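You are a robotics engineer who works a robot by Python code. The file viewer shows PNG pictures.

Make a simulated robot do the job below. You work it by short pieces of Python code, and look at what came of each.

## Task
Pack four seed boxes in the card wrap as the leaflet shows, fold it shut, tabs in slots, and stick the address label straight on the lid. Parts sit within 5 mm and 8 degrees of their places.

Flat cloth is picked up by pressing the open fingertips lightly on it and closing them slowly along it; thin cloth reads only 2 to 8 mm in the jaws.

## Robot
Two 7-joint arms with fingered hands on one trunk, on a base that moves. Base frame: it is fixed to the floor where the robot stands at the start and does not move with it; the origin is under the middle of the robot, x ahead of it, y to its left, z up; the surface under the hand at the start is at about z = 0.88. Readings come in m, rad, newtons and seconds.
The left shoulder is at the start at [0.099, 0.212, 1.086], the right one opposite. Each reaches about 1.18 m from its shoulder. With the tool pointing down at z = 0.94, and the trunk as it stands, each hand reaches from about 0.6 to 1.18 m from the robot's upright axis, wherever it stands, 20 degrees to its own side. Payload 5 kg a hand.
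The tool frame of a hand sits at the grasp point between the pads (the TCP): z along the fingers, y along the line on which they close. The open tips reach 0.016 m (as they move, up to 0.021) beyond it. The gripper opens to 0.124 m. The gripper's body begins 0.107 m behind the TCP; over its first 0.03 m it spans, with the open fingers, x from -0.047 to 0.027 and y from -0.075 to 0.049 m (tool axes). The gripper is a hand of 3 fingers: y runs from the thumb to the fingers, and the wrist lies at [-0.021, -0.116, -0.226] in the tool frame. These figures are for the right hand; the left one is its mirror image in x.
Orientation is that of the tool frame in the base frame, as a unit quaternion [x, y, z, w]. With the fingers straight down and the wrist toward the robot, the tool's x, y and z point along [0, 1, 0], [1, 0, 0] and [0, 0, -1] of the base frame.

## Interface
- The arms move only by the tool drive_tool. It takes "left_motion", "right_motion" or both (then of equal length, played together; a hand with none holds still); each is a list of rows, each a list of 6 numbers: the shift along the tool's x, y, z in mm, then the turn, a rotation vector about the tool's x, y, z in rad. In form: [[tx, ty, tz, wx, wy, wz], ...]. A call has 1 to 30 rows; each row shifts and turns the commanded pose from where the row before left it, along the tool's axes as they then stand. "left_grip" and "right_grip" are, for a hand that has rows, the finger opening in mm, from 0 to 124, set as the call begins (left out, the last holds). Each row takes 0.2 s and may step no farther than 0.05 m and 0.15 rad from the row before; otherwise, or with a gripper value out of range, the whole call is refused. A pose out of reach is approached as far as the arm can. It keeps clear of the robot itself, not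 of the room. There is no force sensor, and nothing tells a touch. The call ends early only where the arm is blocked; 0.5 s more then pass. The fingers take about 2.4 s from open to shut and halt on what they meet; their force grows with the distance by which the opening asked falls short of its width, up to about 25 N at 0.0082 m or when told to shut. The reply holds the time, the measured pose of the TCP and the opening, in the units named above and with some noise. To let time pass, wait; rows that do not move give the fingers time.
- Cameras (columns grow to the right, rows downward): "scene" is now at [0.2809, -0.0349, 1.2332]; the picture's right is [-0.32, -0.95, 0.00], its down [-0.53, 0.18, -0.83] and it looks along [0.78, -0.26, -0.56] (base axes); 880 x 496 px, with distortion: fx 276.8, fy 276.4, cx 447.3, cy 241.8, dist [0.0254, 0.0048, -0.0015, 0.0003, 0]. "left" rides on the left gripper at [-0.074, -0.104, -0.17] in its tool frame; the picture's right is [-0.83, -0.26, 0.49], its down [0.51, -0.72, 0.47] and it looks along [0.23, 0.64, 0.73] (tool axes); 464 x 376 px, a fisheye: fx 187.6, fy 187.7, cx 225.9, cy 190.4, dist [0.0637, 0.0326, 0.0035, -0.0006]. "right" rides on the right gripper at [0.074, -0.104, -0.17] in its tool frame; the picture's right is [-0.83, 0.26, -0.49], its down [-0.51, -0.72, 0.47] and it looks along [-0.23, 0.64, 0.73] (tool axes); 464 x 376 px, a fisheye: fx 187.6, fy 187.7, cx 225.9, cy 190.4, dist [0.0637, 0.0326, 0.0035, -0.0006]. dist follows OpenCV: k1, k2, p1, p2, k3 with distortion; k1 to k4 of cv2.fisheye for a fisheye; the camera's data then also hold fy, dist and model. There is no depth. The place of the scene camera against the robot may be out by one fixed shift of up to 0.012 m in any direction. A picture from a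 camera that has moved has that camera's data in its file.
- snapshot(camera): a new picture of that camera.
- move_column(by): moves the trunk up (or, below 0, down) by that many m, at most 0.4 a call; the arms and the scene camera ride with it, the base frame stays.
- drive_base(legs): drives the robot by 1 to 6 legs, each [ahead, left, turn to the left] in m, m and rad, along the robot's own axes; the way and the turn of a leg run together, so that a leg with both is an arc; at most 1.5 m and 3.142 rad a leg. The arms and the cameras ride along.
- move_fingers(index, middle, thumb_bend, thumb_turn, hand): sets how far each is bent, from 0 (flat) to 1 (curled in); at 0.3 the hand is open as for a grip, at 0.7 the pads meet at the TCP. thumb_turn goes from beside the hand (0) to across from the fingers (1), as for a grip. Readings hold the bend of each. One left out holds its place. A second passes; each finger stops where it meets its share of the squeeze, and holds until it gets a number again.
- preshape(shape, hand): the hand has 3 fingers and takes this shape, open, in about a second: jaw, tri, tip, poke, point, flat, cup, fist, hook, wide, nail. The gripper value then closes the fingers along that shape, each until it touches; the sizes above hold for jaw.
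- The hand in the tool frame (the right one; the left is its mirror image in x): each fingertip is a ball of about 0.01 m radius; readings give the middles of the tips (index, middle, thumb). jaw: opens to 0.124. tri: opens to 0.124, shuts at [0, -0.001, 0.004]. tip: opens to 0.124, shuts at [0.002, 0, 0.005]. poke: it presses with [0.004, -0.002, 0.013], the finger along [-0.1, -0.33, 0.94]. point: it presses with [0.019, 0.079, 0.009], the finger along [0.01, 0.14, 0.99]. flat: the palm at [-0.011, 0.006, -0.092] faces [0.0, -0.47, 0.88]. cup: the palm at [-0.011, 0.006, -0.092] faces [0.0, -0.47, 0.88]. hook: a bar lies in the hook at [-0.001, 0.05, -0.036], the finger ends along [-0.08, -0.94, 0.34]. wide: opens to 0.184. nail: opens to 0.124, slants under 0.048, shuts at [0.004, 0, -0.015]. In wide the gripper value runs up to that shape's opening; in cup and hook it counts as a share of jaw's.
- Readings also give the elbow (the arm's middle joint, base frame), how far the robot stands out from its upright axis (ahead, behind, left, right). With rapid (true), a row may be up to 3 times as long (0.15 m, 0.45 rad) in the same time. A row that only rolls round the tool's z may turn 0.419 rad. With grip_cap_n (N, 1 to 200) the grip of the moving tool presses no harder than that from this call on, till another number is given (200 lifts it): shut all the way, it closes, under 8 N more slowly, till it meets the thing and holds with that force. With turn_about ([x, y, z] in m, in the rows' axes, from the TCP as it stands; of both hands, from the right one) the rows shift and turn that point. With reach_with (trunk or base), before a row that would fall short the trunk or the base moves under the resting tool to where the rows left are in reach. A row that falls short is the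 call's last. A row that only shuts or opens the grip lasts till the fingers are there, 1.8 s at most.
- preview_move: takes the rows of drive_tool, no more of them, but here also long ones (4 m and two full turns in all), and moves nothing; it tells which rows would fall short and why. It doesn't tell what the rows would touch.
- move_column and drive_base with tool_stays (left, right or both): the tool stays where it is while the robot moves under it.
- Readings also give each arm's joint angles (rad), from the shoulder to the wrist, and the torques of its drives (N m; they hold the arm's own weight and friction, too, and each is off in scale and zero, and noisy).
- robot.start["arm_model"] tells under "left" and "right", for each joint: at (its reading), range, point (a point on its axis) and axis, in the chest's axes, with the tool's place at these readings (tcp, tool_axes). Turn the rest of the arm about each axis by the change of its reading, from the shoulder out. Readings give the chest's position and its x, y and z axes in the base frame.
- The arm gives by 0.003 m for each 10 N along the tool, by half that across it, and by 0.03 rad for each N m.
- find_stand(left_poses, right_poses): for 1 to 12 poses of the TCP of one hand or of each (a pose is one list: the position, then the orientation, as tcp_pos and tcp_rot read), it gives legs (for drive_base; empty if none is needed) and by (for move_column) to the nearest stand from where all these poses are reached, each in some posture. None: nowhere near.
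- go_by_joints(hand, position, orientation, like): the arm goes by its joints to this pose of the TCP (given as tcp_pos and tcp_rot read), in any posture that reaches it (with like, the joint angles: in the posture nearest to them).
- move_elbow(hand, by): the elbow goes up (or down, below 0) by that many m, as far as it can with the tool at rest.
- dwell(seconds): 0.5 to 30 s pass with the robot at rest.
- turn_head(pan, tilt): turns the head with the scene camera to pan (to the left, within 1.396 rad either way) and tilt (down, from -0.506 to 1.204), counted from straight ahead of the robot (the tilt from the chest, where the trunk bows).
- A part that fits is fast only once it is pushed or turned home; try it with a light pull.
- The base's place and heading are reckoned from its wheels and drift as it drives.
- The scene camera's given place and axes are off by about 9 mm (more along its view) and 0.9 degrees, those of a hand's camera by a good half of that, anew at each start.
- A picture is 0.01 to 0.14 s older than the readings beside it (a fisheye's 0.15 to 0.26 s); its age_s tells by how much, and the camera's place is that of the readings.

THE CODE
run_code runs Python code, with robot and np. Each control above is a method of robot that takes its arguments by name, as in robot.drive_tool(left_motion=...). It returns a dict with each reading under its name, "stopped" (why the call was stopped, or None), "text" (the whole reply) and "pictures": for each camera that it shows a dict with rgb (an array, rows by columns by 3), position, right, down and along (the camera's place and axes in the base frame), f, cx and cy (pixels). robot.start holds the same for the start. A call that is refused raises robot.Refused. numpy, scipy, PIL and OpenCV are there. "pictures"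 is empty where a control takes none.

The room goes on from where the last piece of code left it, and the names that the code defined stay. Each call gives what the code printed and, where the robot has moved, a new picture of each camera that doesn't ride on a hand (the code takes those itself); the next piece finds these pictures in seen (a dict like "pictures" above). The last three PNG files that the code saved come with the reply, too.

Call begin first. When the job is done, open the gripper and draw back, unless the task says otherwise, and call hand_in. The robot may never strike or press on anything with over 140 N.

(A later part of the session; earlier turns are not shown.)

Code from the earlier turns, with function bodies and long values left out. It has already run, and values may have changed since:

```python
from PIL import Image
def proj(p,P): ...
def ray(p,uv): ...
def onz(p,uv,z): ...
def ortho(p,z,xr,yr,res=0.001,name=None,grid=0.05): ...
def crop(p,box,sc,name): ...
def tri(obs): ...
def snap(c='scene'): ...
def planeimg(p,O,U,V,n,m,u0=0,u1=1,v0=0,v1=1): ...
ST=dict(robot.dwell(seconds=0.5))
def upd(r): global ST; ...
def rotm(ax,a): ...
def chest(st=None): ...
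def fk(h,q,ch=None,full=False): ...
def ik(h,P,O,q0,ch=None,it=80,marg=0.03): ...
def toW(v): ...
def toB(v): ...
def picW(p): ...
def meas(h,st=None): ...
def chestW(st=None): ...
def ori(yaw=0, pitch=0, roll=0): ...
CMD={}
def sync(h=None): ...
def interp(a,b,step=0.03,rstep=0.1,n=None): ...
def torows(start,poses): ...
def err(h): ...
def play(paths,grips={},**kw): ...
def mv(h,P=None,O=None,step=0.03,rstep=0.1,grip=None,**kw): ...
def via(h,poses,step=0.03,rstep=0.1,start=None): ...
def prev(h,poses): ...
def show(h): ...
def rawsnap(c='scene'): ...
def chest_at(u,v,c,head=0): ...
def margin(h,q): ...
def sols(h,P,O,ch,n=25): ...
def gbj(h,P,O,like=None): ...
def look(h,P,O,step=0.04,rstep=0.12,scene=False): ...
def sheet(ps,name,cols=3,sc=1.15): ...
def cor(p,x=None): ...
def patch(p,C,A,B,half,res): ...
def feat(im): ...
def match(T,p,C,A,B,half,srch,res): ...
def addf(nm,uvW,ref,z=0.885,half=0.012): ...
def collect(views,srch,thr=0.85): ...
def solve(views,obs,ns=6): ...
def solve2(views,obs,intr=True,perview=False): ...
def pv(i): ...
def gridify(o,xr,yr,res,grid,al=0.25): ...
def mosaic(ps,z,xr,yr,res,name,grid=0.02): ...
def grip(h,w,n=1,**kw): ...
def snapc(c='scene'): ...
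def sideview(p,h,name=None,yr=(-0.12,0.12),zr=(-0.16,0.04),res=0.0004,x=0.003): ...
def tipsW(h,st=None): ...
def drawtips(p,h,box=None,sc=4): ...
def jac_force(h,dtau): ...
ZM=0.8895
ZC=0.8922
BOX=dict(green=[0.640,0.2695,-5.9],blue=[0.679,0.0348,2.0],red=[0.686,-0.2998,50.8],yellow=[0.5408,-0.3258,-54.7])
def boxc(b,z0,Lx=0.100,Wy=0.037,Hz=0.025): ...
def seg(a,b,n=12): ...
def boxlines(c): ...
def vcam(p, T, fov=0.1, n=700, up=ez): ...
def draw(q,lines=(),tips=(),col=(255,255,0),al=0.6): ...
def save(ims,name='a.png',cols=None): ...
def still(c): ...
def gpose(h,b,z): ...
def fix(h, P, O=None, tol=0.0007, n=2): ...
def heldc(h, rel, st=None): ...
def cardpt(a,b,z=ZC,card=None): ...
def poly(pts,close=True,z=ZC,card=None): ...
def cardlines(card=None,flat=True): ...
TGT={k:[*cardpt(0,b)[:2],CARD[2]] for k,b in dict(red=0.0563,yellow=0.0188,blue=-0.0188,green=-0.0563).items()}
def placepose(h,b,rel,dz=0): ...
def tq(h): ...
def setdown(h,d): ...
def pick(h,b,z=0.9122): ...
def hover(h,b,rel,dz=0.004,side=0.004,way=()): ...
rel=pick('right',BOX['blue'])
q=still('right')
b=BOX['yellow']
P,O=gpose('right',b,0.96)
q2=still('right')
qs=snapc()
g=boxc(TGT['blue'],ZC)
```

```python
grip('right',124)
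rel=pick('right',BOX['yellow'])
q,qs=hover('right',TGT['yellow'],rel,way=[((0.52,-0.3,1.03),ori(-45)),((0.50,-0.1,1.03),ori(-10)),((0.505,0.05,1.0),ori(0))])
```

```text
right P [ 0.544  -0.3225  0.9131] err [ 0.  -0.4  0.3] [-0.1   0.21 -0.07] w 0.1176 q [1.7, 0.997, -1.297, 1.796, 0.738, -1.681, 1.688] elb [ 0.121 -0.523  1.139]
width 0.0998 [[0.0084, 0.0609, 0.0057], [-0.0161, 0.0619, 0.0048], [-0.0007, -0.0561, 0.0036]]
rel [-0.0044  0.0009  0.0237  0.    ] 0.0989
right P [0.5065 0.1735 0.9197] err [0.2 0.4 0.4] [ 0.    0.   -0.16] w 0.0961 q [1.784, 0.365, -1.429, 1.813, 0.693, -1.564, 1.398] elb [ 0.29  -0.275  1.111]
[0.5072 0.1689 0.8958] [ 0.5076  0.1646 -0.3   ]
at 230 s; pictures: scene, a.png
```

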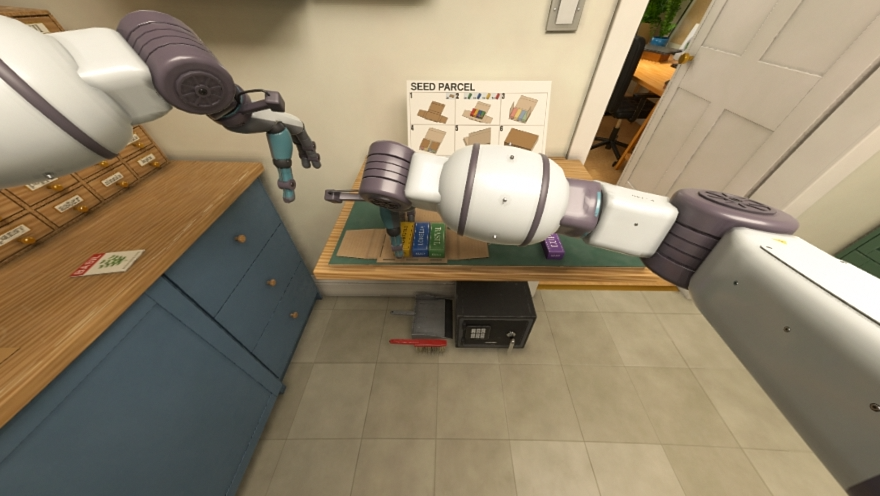

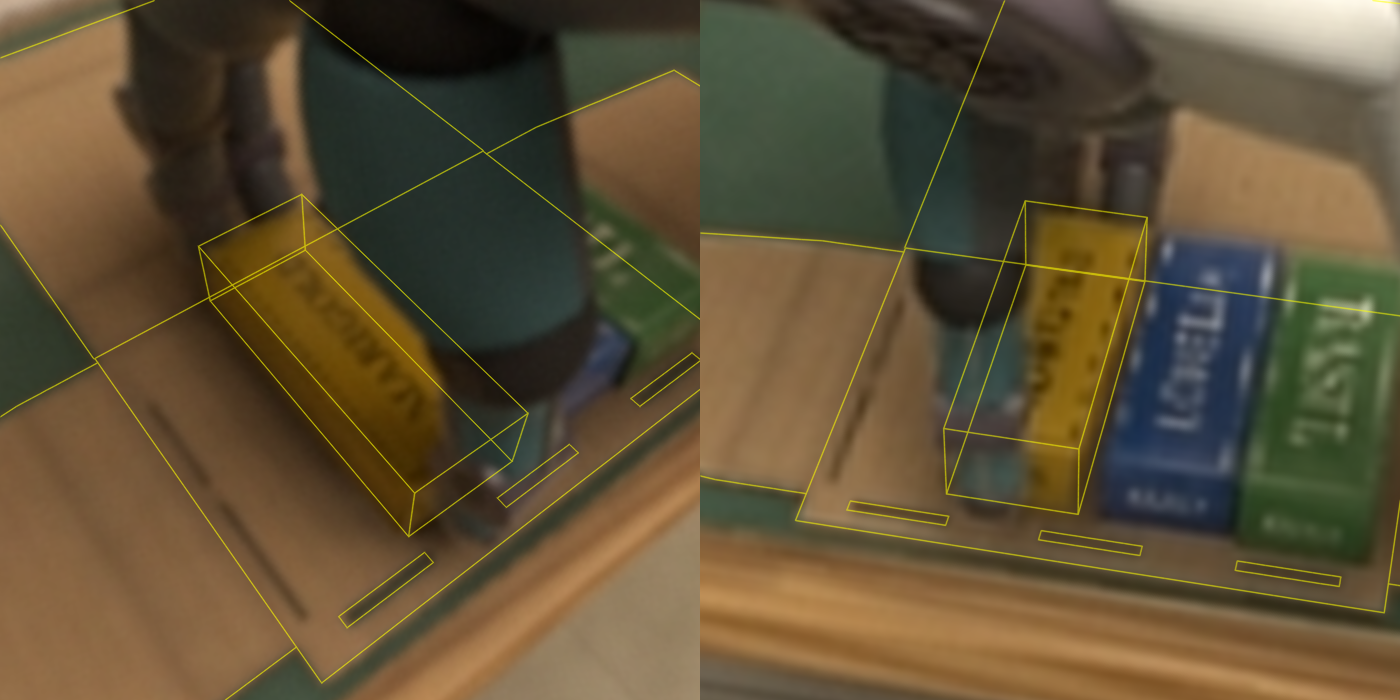

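```python
setdown('right',[np.array([0.0008,-0.0036,-0.001]),np.array([0.0008,-0.0036,-0.0040])])
grip('right',116); print(ST['right_gripper_width'])
mv('right',CMD['right'][0]+[0,0,0.07],step=0.012)
q=still('right')
b=BOX['red']; P,O=gpose('right',b,0.96)
way=[((0.52,0.05,1.05),ori(0)),((0.53,-0.2,1.06),ori(20)),((0.62,-0.33,1.05),O),(P+[0,0,0.07],O),(P,O)]
print(prev('right',way+[(P-[0,0,0.05],O)])[:200])
play({'right':via('right',way,0.035,0.12)}); fix('right',P); show('right')
q2=still('right'); qs=snapc(); g=boxc(TGT['yellow'],ZC)
save([draw(vcam(x,g.mean(0)),boxlines(g)+cardlines(),[]) for x in (q,qs)]+[draw(vcam(x,(b[0],b[1],0.92),0.13),boxlines(boxc(b,ZM)),['right']) for x in (q2,qs)],cols=2)
```

```text
[0.5069 0.1693 0.918 ] [-0.2 -0.2 -0.3] [-0.5  0.7 -0.  -0.7  0.2 -0.4 -0.2]
[0.5071 0.1688 0.9176] [ 0.  -0.7  2.3] [-2.1  1.1 -1.9 -0.4  0.3 -0.4 -0.2]
0.1147
every row is in reach
right fingertips at the last pose, as now bent (base frame): [[0.636, -0.413, 0.905], [0.651, -0.431, 0.906], [0.532, -0.501, 0.907]]
right P [ 0.6843 -0.2975  0.9582] err [ 0.8 -0.9 -1.5] [-0.22  0.05  0.21] w 0.1136 q [1.778, 0.806, -1.124, 1.086, 1.695, -1.187, -0.724] elb [ 0.193 -0.463  1.141]
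at 241 s; pictures: scene, a.png
```

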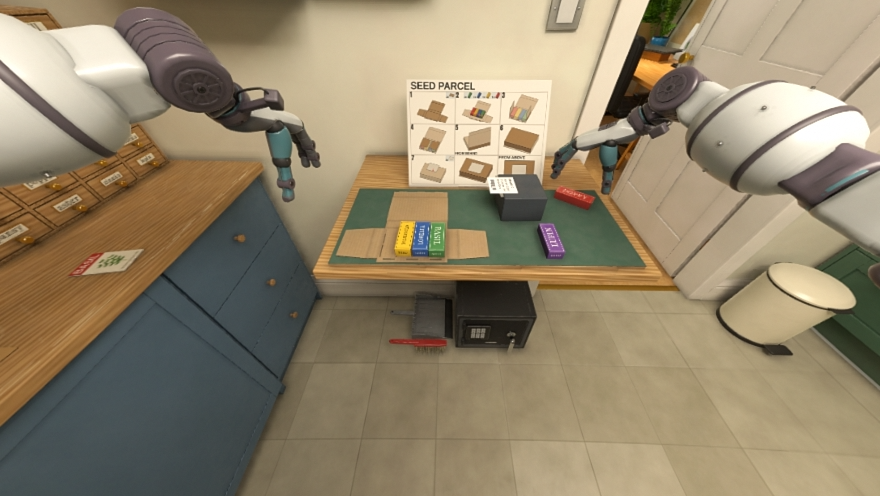

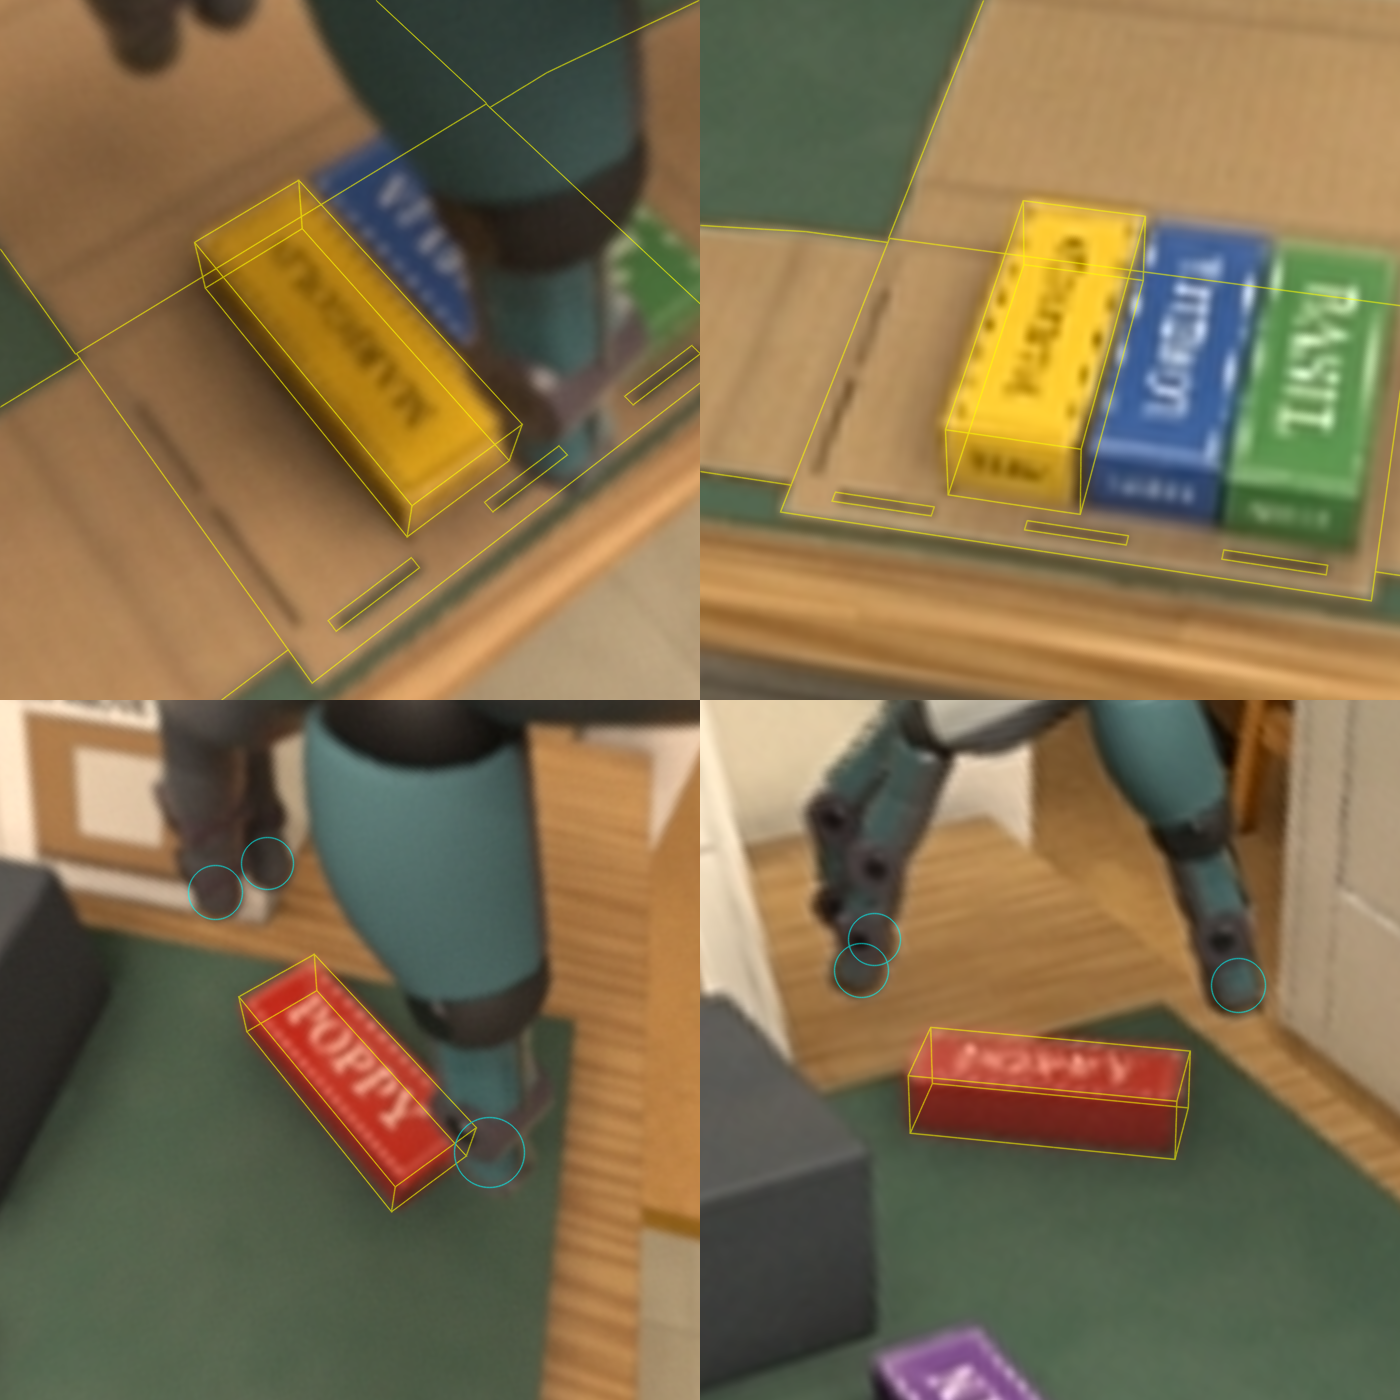

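```python
rel=pick('right',BOX['red'],0.913)
way=[((0.62,-0.33,1.04),ori(50)),((0.52,-0.22,1.05),ori(20)),((0.505,0.0,1.03),ori(0)),((0.505,0.12,1.0),ori(0))]
P,O=placepose('right',TGT['red'],rel,0.004)
print(prev('right',way+[(P,O)])[:200])
q,qs=hover('right',TGT['red'],rel,way=way)
```

```text
right P [ 0.6819 -0.2985  0.9146] err [-1.  -1.7  0.3] [-0.22  0.05  0.21] w 0.1136 q [1.73, 0.801, -1.136, 1.073, 1.703, -1.134, -0.759] elb [ 0.188 -0.462  1.126]
width 0.0936 [[0.0085, 0.0579, 0.005], [-0.0158, 0.0606, 0.0051], [-0.0002, -0.0563, 0.0033]]
rel [-0.0041  0.0017  0.0253  0.    ] 0.0936
every row is in reach
right fingertips at the last pose, as now bent (base frame): [[0.599, 0.066, 0.917], [0.594, 0.042, 0.917], [0.486, 0.087, 0.918]]
right P [0.5046 0.211  0.9209] err [-1.2 -1.  -0. ] [-0.05 -0.25  0.09] w 0.095 q [1.787, 0.286, -1.431, 1.761, 0.679, -1.585, 1.408] elb [ 0.299 -0.241  1.108]
[0.5064 0.207  0.896 ] [ 0.5078  0.2021 -0.3   ]
at 253 s; pictures: scene, a.png
```

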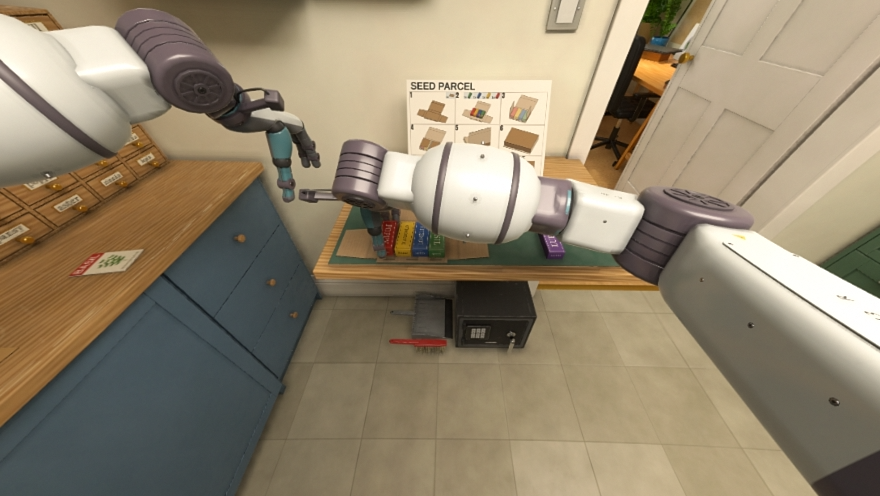

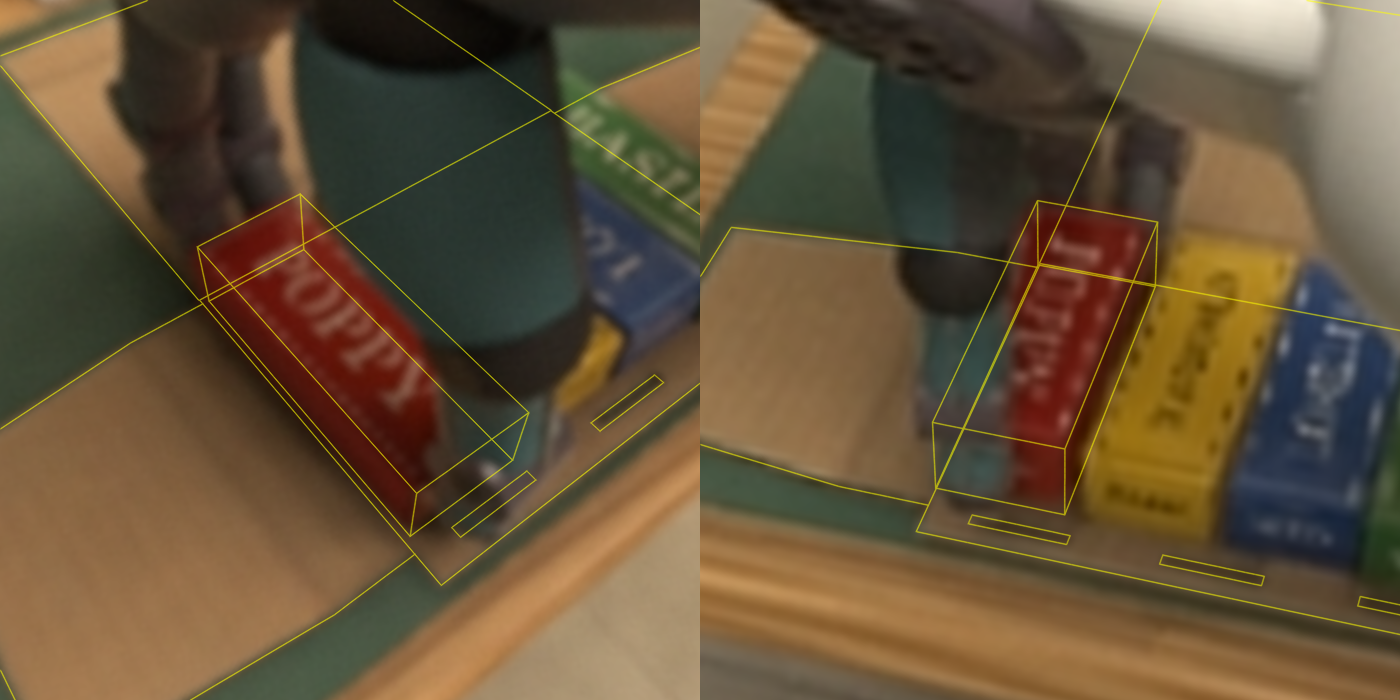

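```python
setdown('right',[np.array([0.0005,-0.0044,-0.001]),np.array([0.0005,-0.0044,-0.0036])])
grip('right',116); print(ST['right_gripper_width'])
mv('right',CMD['right'][0]+[0,0,0.07],step=0.012)
mv('right',(0.56,0.05,1.0),ori(0,-5))
q=still('right'); qs=snapc()
def allboxes(): return sum([boxlines(boxc(TGT[k],ZC))[:4] for k in TGT],[])
o=ortho(q,ZC+0.025,(0.42,0.60),(0.03,0.26),0.0003,None,0.02)
save([draw(vcam(x,(0.5075,0.146,0.91),0.12),allboxes()+cardlines(),[]) for x in (q,qs)])
Image.fromarray(o).save('b.png')
```

```text
[0.5059 0.2067 0.9209] [-0.4 -0.9  1. ] [-0.9  0.   0.2 -0.3  0.1  0.1 -0.1]
[0.5053 0.2065 0.9181] [-1.  -1.2  0.8] [ 0.  -0.2 -0.3 -0.4 -0.1  0.   0.1]
0.1161
at 259 s; pictures: scene, a.png, b.png
```

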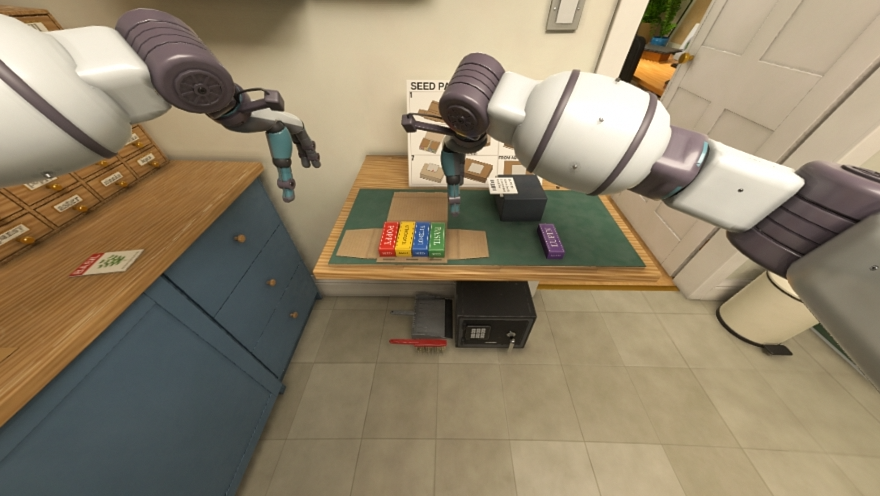

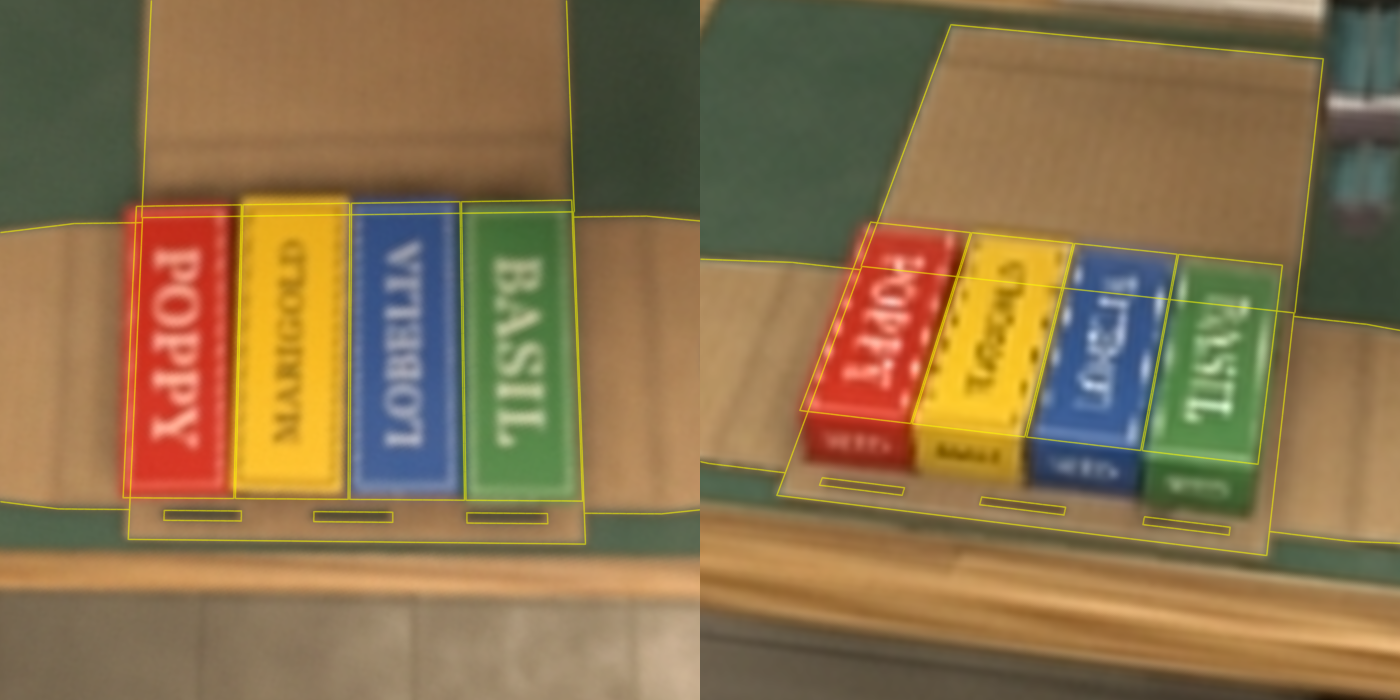

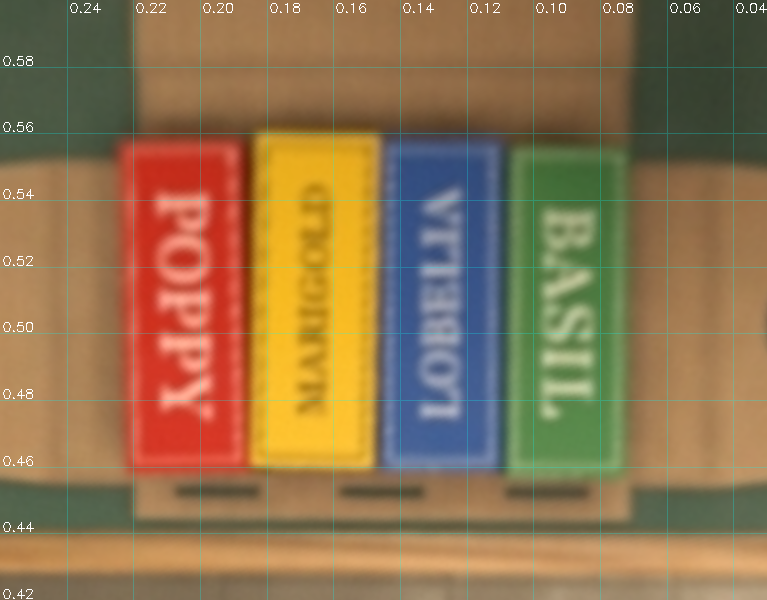

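```python
def handspheres(h,P,O,tips=None):
    sx=1 if h=='right' else -1
    tips=np.array(tips if tips is not None else ST[h+'_fingertips'])*[sx,1,1]
    S=[]
    def cap(a,b,ra,rb,n=5):
        for t in np.linspace(0,1,n): S.append([*(np.array(a)*(1-t)+np.array(b)*t),ra*(1-t)+rb*t])
    th=tips[2]; mid=np.array([0.002,0.45*th[1]-0.036,-0.05])
    cap(th,mid,0.011,0.015); cap(mid,(0.005,-0.048,-0.11),0.017,0.02)
    for t in tips[:2]:
        pip=np.array([t[0],max(0.5*t[1]+0.042,0.045),-0.042]); cap(t,pip,0.011,0.012); cap(pip,(t[0],0.033,-0.09),0.012,0.013)
    for x in (0.008,-0.018): cap((x,0.022,-0.1),(x-0.005,-0.06,-0.155),0.02,0.028)
    cap((-0.021,-0.07,-0.165),(-0.021,-0.116,-0.226),0.036,0.052,3)
    cap((0.02,-0.085,-0.175),(0.074,-0.115,-0.185),0.015,0.025,3)
    S=np.array(S); S[:,0]*=sx
    return np.c_[P+S[:,:3]@O.T,S[:,3]]
def armspheres(h,q,ch=None):
    _,_,pts,_=fk(h,q,ch or chestW(),True); S=[]
    for t,r_ in zip(np.linspace(0,1,7),(0.055,0.055,0.07,0.08,0.08,0.06,0.05)): S.append([*(pts[5]*(1-t)+pts[4]*t),r_])
    for t in np.linspace(0,1,4): S.append([*(pts[4]*(1-t)+pts[3]*t),0.06])
    return np.array(S)
OB=dict(table=((0.423,-0.415,0.85),(1.05,0.36,ZM)),disp=((0.588,-0.19,0.88),(0.72,-0.072,0.966)),label=((0.61,-0.115,0.962),(0.69,-0.042,0.97)),lupin=((0.454,-0.204,0.88),(0.556,-0.165,0.915)),counter=((-1,0.66,0),(1.1,1.5,0.93)),pack=((0.455,0.068,0.88),(0.562,0.224,0.918)))
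def clear(S,skip=()):
    out={}
    for k,(lo,hi) in OB.items():
        if k in skip: continue
        d=np.linalg.norm(S[:,:3]-np.clip(S[:,:3],lo,hi),axis=1)-S[:,3]; out[k]=d.min()
    # leaflet
    B0=np.array([0.772,0,0.887]); V=np.array([0.49,0,0.872]); rel=S[:,:3]-B0
    C=B0+np.outer(np.clip(rel@V,0,0.31),V); C[:,1]=np.clip(S[:,1],-0.225,0.19)
    out['leaf']=(np.linalg.norm(S[:,:3]-C,axis=1)-S[:,3]).min()
    return out
def check(h,poses,other=None,tips=None,q0=None,skip=()):
    q=np.array(q0 if q0 is not None else ST[h+'_joint angles']); res={}; mm=9; em=0
    oh='left' if h=='right' else 'right'
    So=other if other is not None else np.vstack([handspheres(oh,*meas(oh)),armspheres(oh,ST[oh+'_joint angles'])])
    for P,O in poses:
        q,e=ik(h,np.asarray(P,float),O,q,chestW(),marg=0.0); mm=min(mm,margin(h,q)); em=max(em,e)
        Sh=handspheres(h,np.asarray(P,float),O,tips); Sa=armspheres(h,q)
        for k,v in clear(Sh,skip).items(): res[k]=min(res.get(k,9),v)
        for k,v in clear(Sa,skip).items(): res['arm_'+k]=min(res.get('arm_'+k,9),v)
        S=np.vstack([Sh,Sa]); res['other']=min(res.get('other',9),(np.linalg.norm(S[:,None,:3]-So[None,:,:3],axis=2)-S[:,None,3]-So[None,:,3]).min())
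    print(h,'ikerr %.4f margin %.2f'%(em,mm),{k:round(float(v),3) for k,v in res.items() if v<0.06},'q',np.round(q,2))
    return q
OPEN={'right':[[0.009,0.071,0.004],[-0.016,0.072,0.005],[0,-0.072,0.002]],'left':[[-0.009,0.071,0.004],[0.016,0.072,0.005],[0,-0.072,0.002]]}
SHUT={'right':[[0.008,0.01,0.005],[-0.016,0.01,0.005],[0,-0.011,0.004]],'left':[[-0.008,0.01,0.005],[0.016,0.01,0.005],[0,-0.011,0.004]]}
TH_T=np.array([0,-0.072,0.002])
def at(Pw,O,t): return (np.asarray(Pw,float)-O@np.asarray(t),O)
Os=ori(78,52)
wayR=[((0.5,-0.05,1.03),ori(40,20)),at((0.495,-0.055,0.96),Os,TH_T),at((0.495,-0.055,0.905),Os,TH_T)]
qR=check('right',via('right',wayR),tips=OPEN['right']); print(prev('right',wayR)[:300])
Oh=ori(-70,35)
wayL=[((0.53,0.3,1.02),ori(-40,20)),((0.52,0.2,0.98),Oh),((0.52,0.2,0.935),Oh)]
qL=check('left',via('left',wayL),tips=SHUT['left'],other=handspheres('right',*wayR[-1],OPEN['right'])); print(prev('left',wayL)[:300])
print(fk('left',qL,chestW(),True)[2][3],fk('right',qR,chestW(),True)[2][3])
```

```text
right ikerr 0.0002 margin 0.40 {'table': 0.005, 'label': 0.06, 'lupin': 0.053, 'arm_table': 0.045, 'arm_lupin': 0.056} q [ 1.18  0.83 -0.78  1.66  2.47 -0.8  -1.4 ]
every row is in reach
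right fingertips at the last pose, as now bent (base frame): [[0.497, -0.095, 1.014], [0.519, -0.105, 1.014], [0.467, -0.175, 0.908]]
left ikerr 0.0001 margin 0.54 {'table': 0.025, 'pack': -0.004} q [ 1.48  0.99 -1.16  1.72  2.32 -0.61 -1.17]
every row is in reach
left fingertips at the last pose, as now bent (base frame): [[0.549, 0.008, 0.968], [0.574, 0.01, 0.968], [0.547, 0.118, 0.892]]
[0.09637966 0.66422053 1.08247988] [ 0.08610281 -0.4750907   0.98133576]
at 259 s; pictures: scene
```

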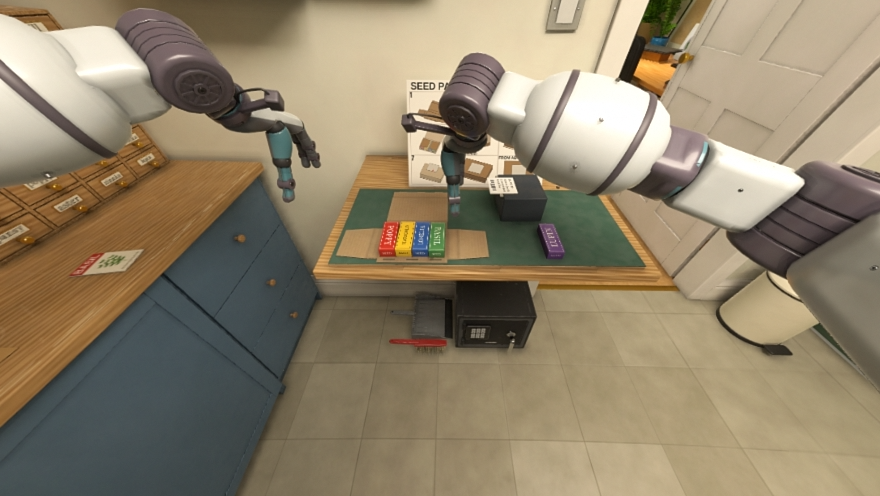

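```python
play({'right':via('right',wayR[:2],0.03,0.1)},{'right':124},grip_cap_n=200); show('right')
mv('right',*at((0.495,-0.06,0.915),Os,TH_T),step=0.012); show('right'); print(np.round(tipsW('right'),4))
q=still('right'); qs=snapc()
save([draw(vcam(x,(0.495,-0.04,0.90),0.06),[],['right']) for x in (q,qs)])
```

```text
right P [ 0.5022 -0.0139  1.0183] err [-1.7 -0.8  0.3] [-0.08 -0.16 -0.08] w 0.1186 q [1.229, 0.845, -0.747, 1.712, 2.428, -0.782, -1.288] elb [ 0.092 -0.479  0.999]
right P [ 0.5032 -0.0192  0.9729] err [-0.7 -1.  -0.1] [ 0.08 -0.16 -0.34] w 0.1186 q [1.168, 0.824, -0.737, 1.669, 2.44, -0.808, -1.372] elb [ 0.081 -0.475  0.977]
[[ 0.5056  0.0287  1.0266]
 [ 0.5285  0.0251  1.0263]
 [ 0.4942 -0.061   0.9153]]
at 265 s; pictures: scene, a.png
```

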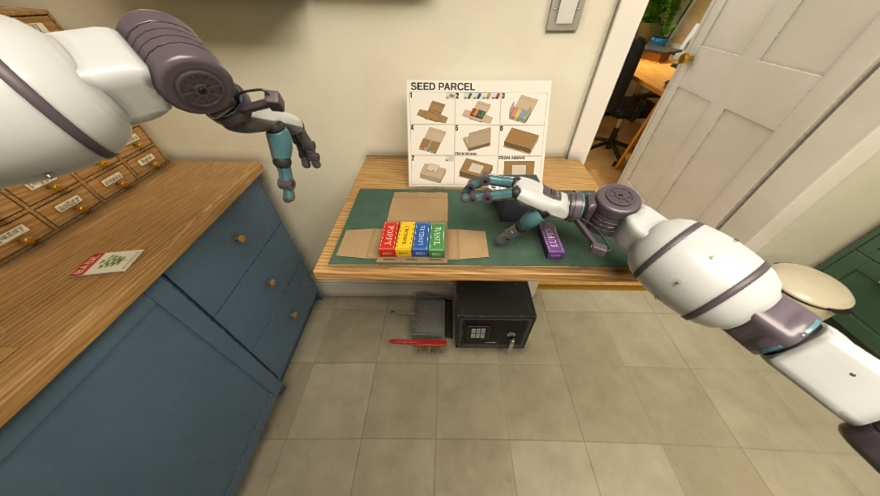

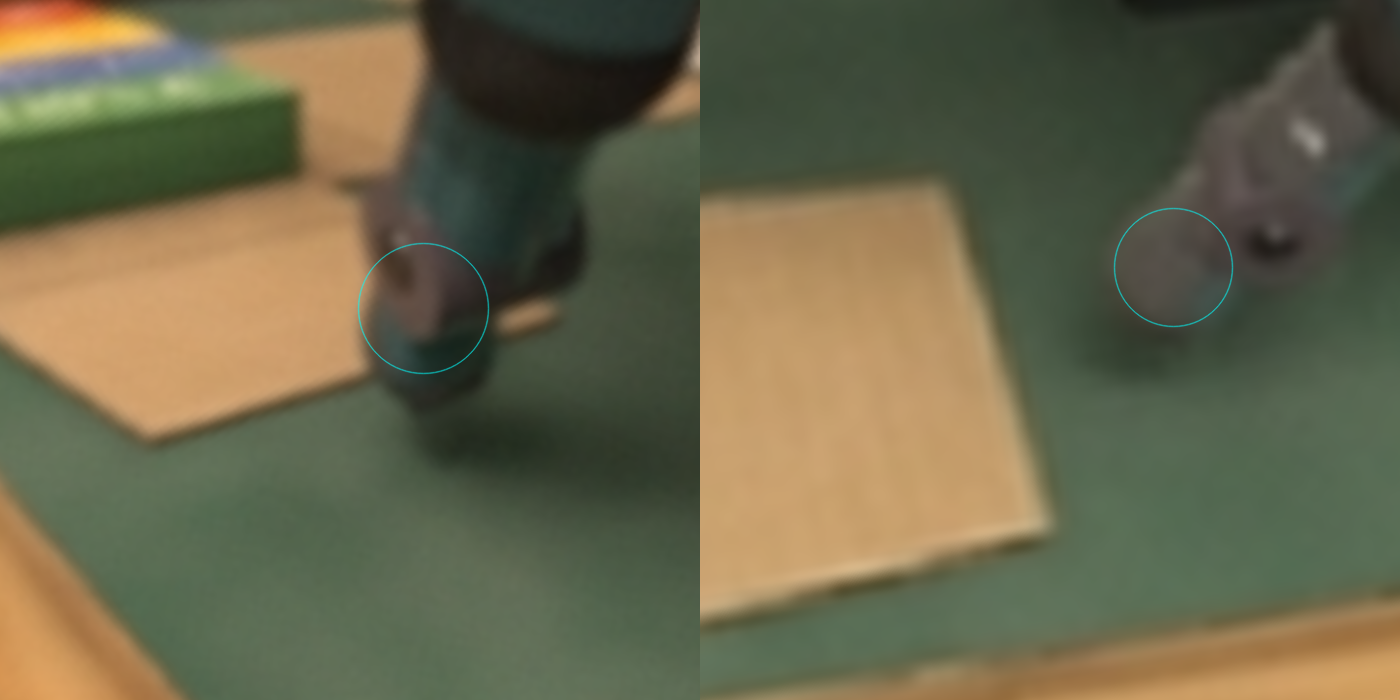

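```python
def force(h,t0):
    p,o,pts,axs=fk(h,ST[h+'_joint angles'],chestW(),True)
    J=np.cross(axs,tipsW(h)[2]-pts); w=1/np.array([1,1,0.7,0.6,0.25,0.2,0.2])
    return -np.linalg.lstsq(J*w[:,None],(tq(h)-t0)*w,rcond=None)[0]   # force on the hand
def touch(h,d,nmax,fmax=2.5,emax=2.0,verbose=True):
    d=np.asarray(d,float); u=d/np.linalg.norm(d)
    mv(h,CMD[h][0]+d); t0=tq(h); e0=err(h)[0]
    for k in range(nmax):
        mv(h,CMD[h][0]+d); f=force(h,t0); e=err(h)[0]-e0
        if verbose: print(np.round(tipsW(h)[2],4),'e',np.round(e,1),'F',np.round(f,1),ST[h+'_bend'])
        if -f@u>fmax and -e@u>0.5 or -e@u>emax+0.8: return True
    return False
TL=np.array([0,-0.0144,0.0036])
play({'left':via('left',[wayL[0],at((0.52,0.203,0.98),Oh,TL)],0.03,0.1)},{'left':10},grip_cap_n=200); 
mv('left',*at((0.52,0.203,0.942),Oh,TL),step=0.012); show('left')
touch('left',(0,0,-0.0015),12,fmax=4.5,emax=2.5)
mv('right',*at((0.495,-0.06,0.91),Os,TH_T))
touch('right',(0,0,-0.001),12,fmax=1.8,emax=1.2)
q=still('right'); qs=snapc()
save([draw(vcam(x,(0.495,-0.04,0.90),0.06),[],['right']) for x in (q,qs)])
```

```text
left P [0.522  0.1956 0.953 ] err [-1.4  1.7 -0.2] [-0.09 -0.01 -0.1 ] w 0.0103 q [1.492, 0.981, -1.141, 1.724, 2.288, -0.618, -1.117] elb [0.098 0.662 1.085]
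[0.5169 0.2062 0.9381] e [-1.3  1.4 -0.2] F [ 0.4 -0.7 -0.3] [0.67, 0.67, 0.67, 1.0]
[0.517  0.2047 0.937 ] e [-1.2 -0.1  0.2] F [ 0.7 -0.9 -0.4] [0.67, 0.67, 0.67, 1.0]
[0.5172 0.2055 0.9344] e [-1.   0.7 -0.9] F [ 0.9 -1.1  0.1] [0.67, 0.67, 0.67, 1.0]
[0.518  0.2051 0.9332] e [-0.2  0.3 -0.6] F [ 0.4 -0.4  0.5] [0.67, 0.67, 0.67, 1.0]
[0.5175 0.2052 0.9318] e [-0.7  0.4 -0.5] F [ 0.3 -0.4  0.5] [0.67, 0.67, 0.67, 1.0]
[0.5179 0.2046 0.9309] e [-0.4  0.2 -0.7] F [ 0.4 -0.4  0.6] [0.67, 0.67, 0.67, 1.0]
[0.5178 0.203  0.9293] e [-0.8  0.6  0.3] F [ 0.4 -0.8  3.3] [0.67, 0.67, 0.67, 1.0]
[0.5177 0.2052 0.9312] e [-1.6  1.5  1.8] F [ 0.5 -0.2  4.2] [0.67, 0.67, 0.66, 1.0]
[0.517  0.2049 0.931 ] e [-2.4  1.1  3.1] F [ 0.3 -0.3  7.5] [0.67, 0.67, 0.68, 1.0]
[ 0.4941 -0.0596  0.9097] e [1.  0.9 1.1] F [-0.2  0.3  0. ] [0.3, 0.3, 0.34, 0.97]
[ 0.4944 -0.0601  0.9069] e [ 1.4  0.4 -0.7] F [-0.4 -0.8  0. ] [0.3, 0.3, 0.34, 0.97]
[ 0.4947 -0.0603  0.9065] e [ 1.7  0.1 -0.1] F [ 0.  -0.2  0.2] [0.3, 0.3, 0.34, 0.97]
[ 0.4945 -0.0598  0.9054] e [ 1.4  0.7 -0.2] F [-0.3 -0.1  1.4] [0.3, 0.3, 0.34, 0.97]
[ 0.4943 -0.0598  0.9052] e [1.5 0.9 0.4] F [-0.1 -1.   2.8] [0.3, 0.3, 0.34, 0.97]
[ 0.4924 -0.061   0.9065] e [-0.5 -0.3  2.7] F [-1.  -1.9  3.6] [0.3, 0.3, 0.35, 0.98]
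at 281 s; pictures: scene, a.png
```

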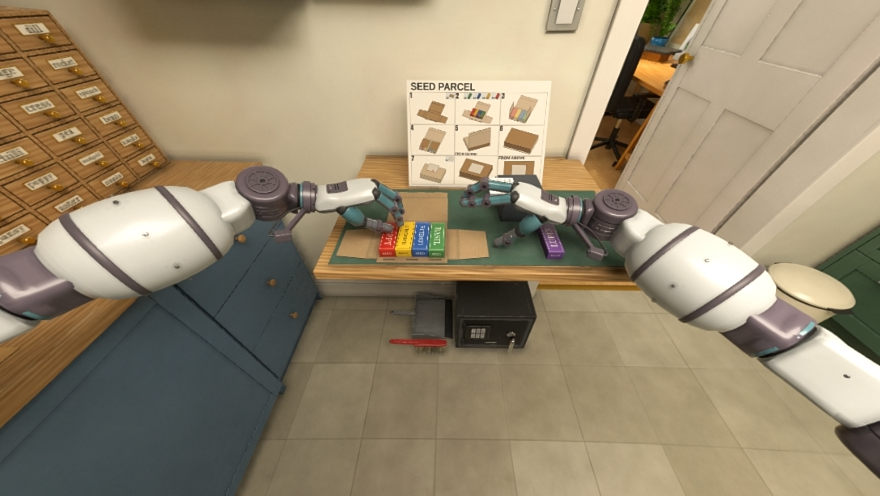

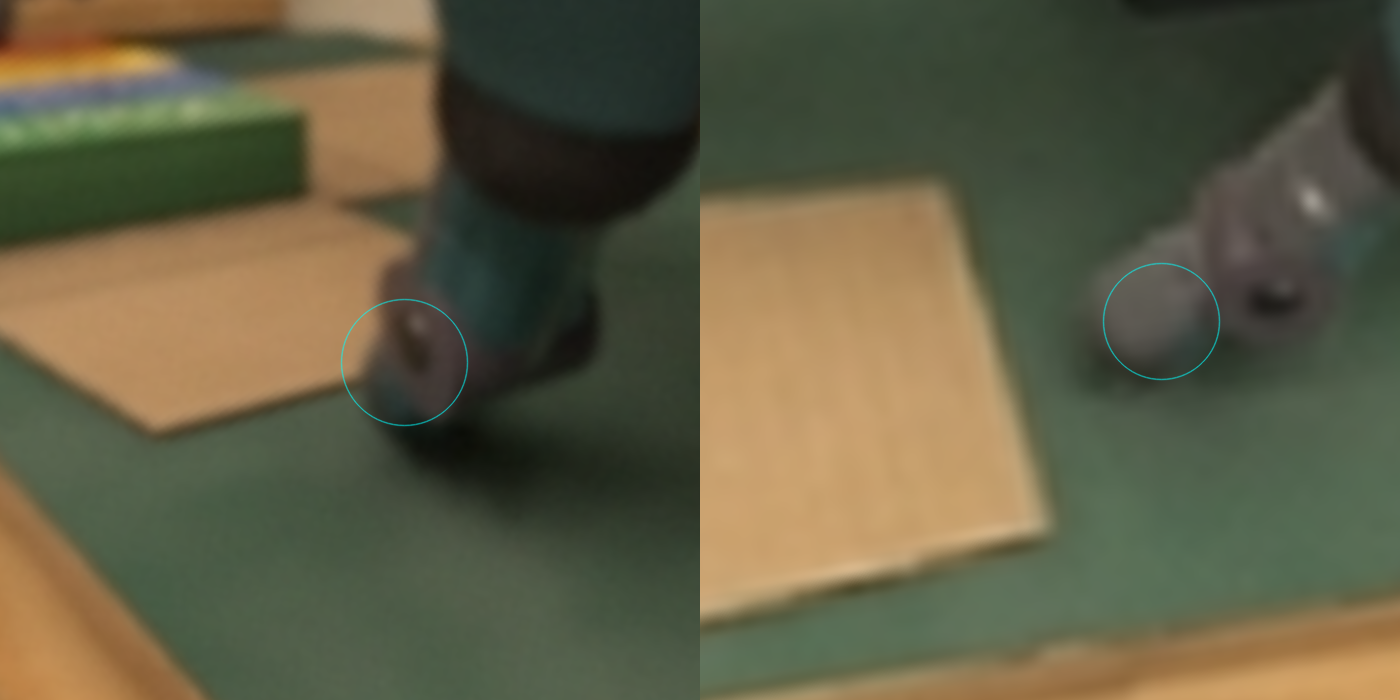

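```python
mv('right',CMD['right'][0]+[0,0,0.0007])
def slide(h,d,n,fstop=6,t0=None):
    d=np.asarray(d,float); u=d/np.linalg.norm(d); t0=tq(h) if t0 is None else t0
    for k in range(n):
        mv(h,CMD[h][0]+d); f=force(h,t0)
        print(np.round(tipsW(h)[2],4),'e',err(h)[0],'F',np.round(f,1),ST[h+'_bend'])
        if -f@u>fstop: break
    return t0
tR=slide('right',(0,0.003,0),9)
q=still('right'); qs=snapc()
save([draw(vcam(x,(0.495,-0.02,0.90),0.07),cardlines(),[]) for x in (q,qs)])
```

```text
[ 0.4933 -0.0589  0.9061] e [-0.1  0.3  1.2] F [ 0.7 -0.5 -2. ] [0.3, 0.3, 0.33, 1.0]
[ 0.4953 -0.055   0.9071] e [-1.3 -1.3  2.3] F [ 0.1 -2.  -0.7] [0.3, 0.3, 0.34, 0.99]
[ 0.4954 -0.0532  0.9073] e [-0.9 -2.   2.8] F [ 0.6 -2.8  1.7] [0.3, 0.3, 0.34, 0.98]
[ 0.4939 -0.0521  0.9061] e [-0.8 -2.2  2. ] F [ 0.3 -3.8  1.6] [0.3, 0.3, 0.35, 0.99]
[ 0.4929 -0.0421  0.9046] e [-0.8 -0.1  0.1] F [-1.3 -1.3 -0.6] [0.3, 0.3, 0.34, 0.97]
[ 0.4944 -0.0423  0.9049] e [-1.  -0.6  1.4] F [-1.7 -1.3  1.5] [0.3, 0.3, 0.19, 0.97]
[ 0.4956 -0.0402  0.9038] e [ 0.1 -0.9  1. ] F [-1.3 -2.1  2.6] [0.3, 0.3, 0.11, 0.97]
[ 0.4935 -0.0403  0.9048] e [-1.8 -1.2  2.5] F [-1.3 -3.4  4.5] [0.3, 0.3, 0.06, 0.98]
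[ 0.4957 -0.041   0.9048] e [ 0.5 -2.4  3. ] F [-1.  -5.5  6.3] [0.3, 0.3, 0.04, 0.98]
at 289 s; pictures: scene, a.png
```

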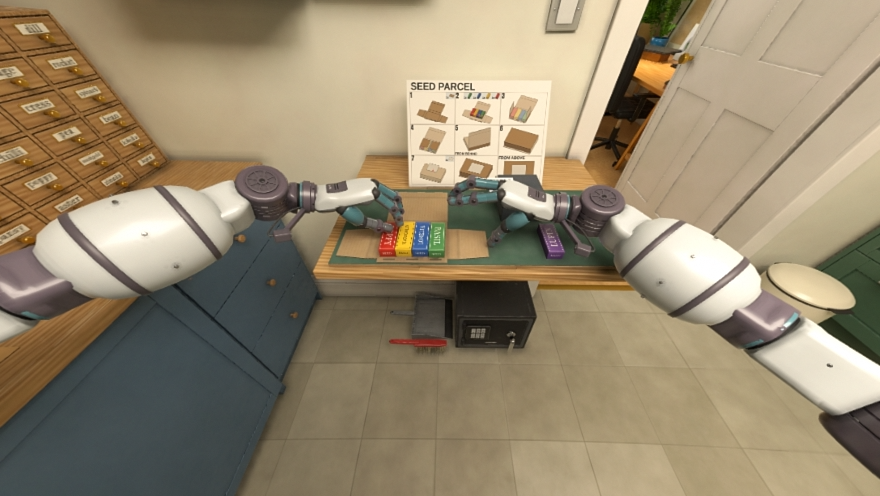

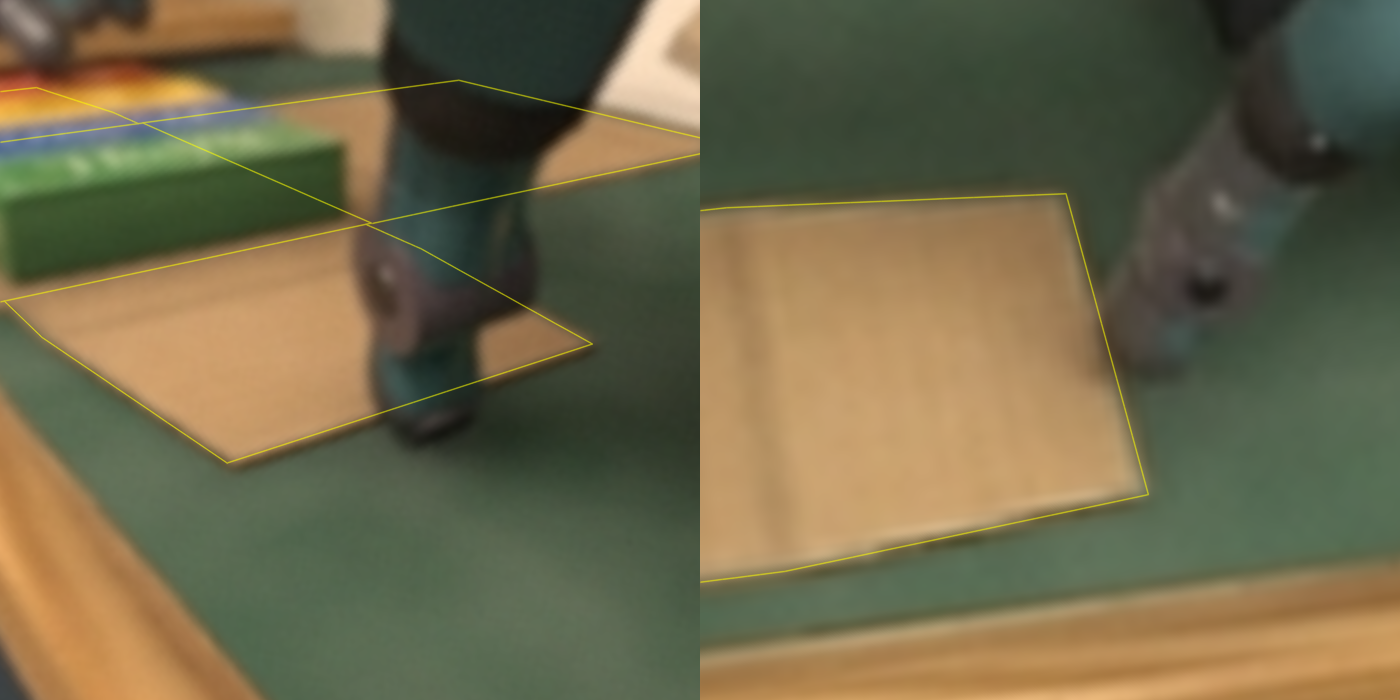

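```python
mv('right',CMD['right'][0]+[0,-0.012,0.001],step=0.006)
mv('right',CMD['right'][0]+[0,-0.02,0.06],step=0.015); print(ST['right_bend'],ST['right_fingertips'])
mv('right',(0.50,-0.045,1.0),ori(78,10),rstep=0.1)
upd(robot.preshape(shape='nail',hand='right')); grip('right',46); print(ST['right_bend'],ST['right_fingertips'])
qa=still('scene')
upd(robot.move_fingers(index=0.3,hand='right')); print(ST['right_bend'],ST['right_fingertips'],ST['right_shape'])
qb=still('scene')
mv('right',CMD['right'][0]+[0,0,0.002]); print(ST['right_bend'],ST['right_fingertips'],ST['right_shape'])
save([draw(vcam(x,meas('right')[0]+[0,0,0.02],0.11),[],['right']) for x in (qa,qb)])
```

```text
[0.3, 0.3, 0.32, 0.97] [[0.0078, 0.0714, 0.0043], [-0.0154, 0.072, 0.0056], [0.0, -0.0729, 0.0016]]
[0.65, 0.93, 0.45, 1.0] [[0.0027, 0.0325, -0.0145], [-0.0134, -0.0038, -0.0567], [0.0029, -0.0346, -0.017]]
[0.66, 0.93, 0.45, 1.0] [[0.0084, 0.0268, -0.0032], [-0.0134, -0.0038, -0.0567], [0.0038, -0.0339, -0.0159]] fingers
[0.49, 0.93, 0.45, 1.0] [[0.008, 0.0429, 0.0054], [-0.0134, -0.0038, -0.0567], [0.0038, -0.0339, -0.0159]] fingers
at 300 s; pictures: scene, a.png
```

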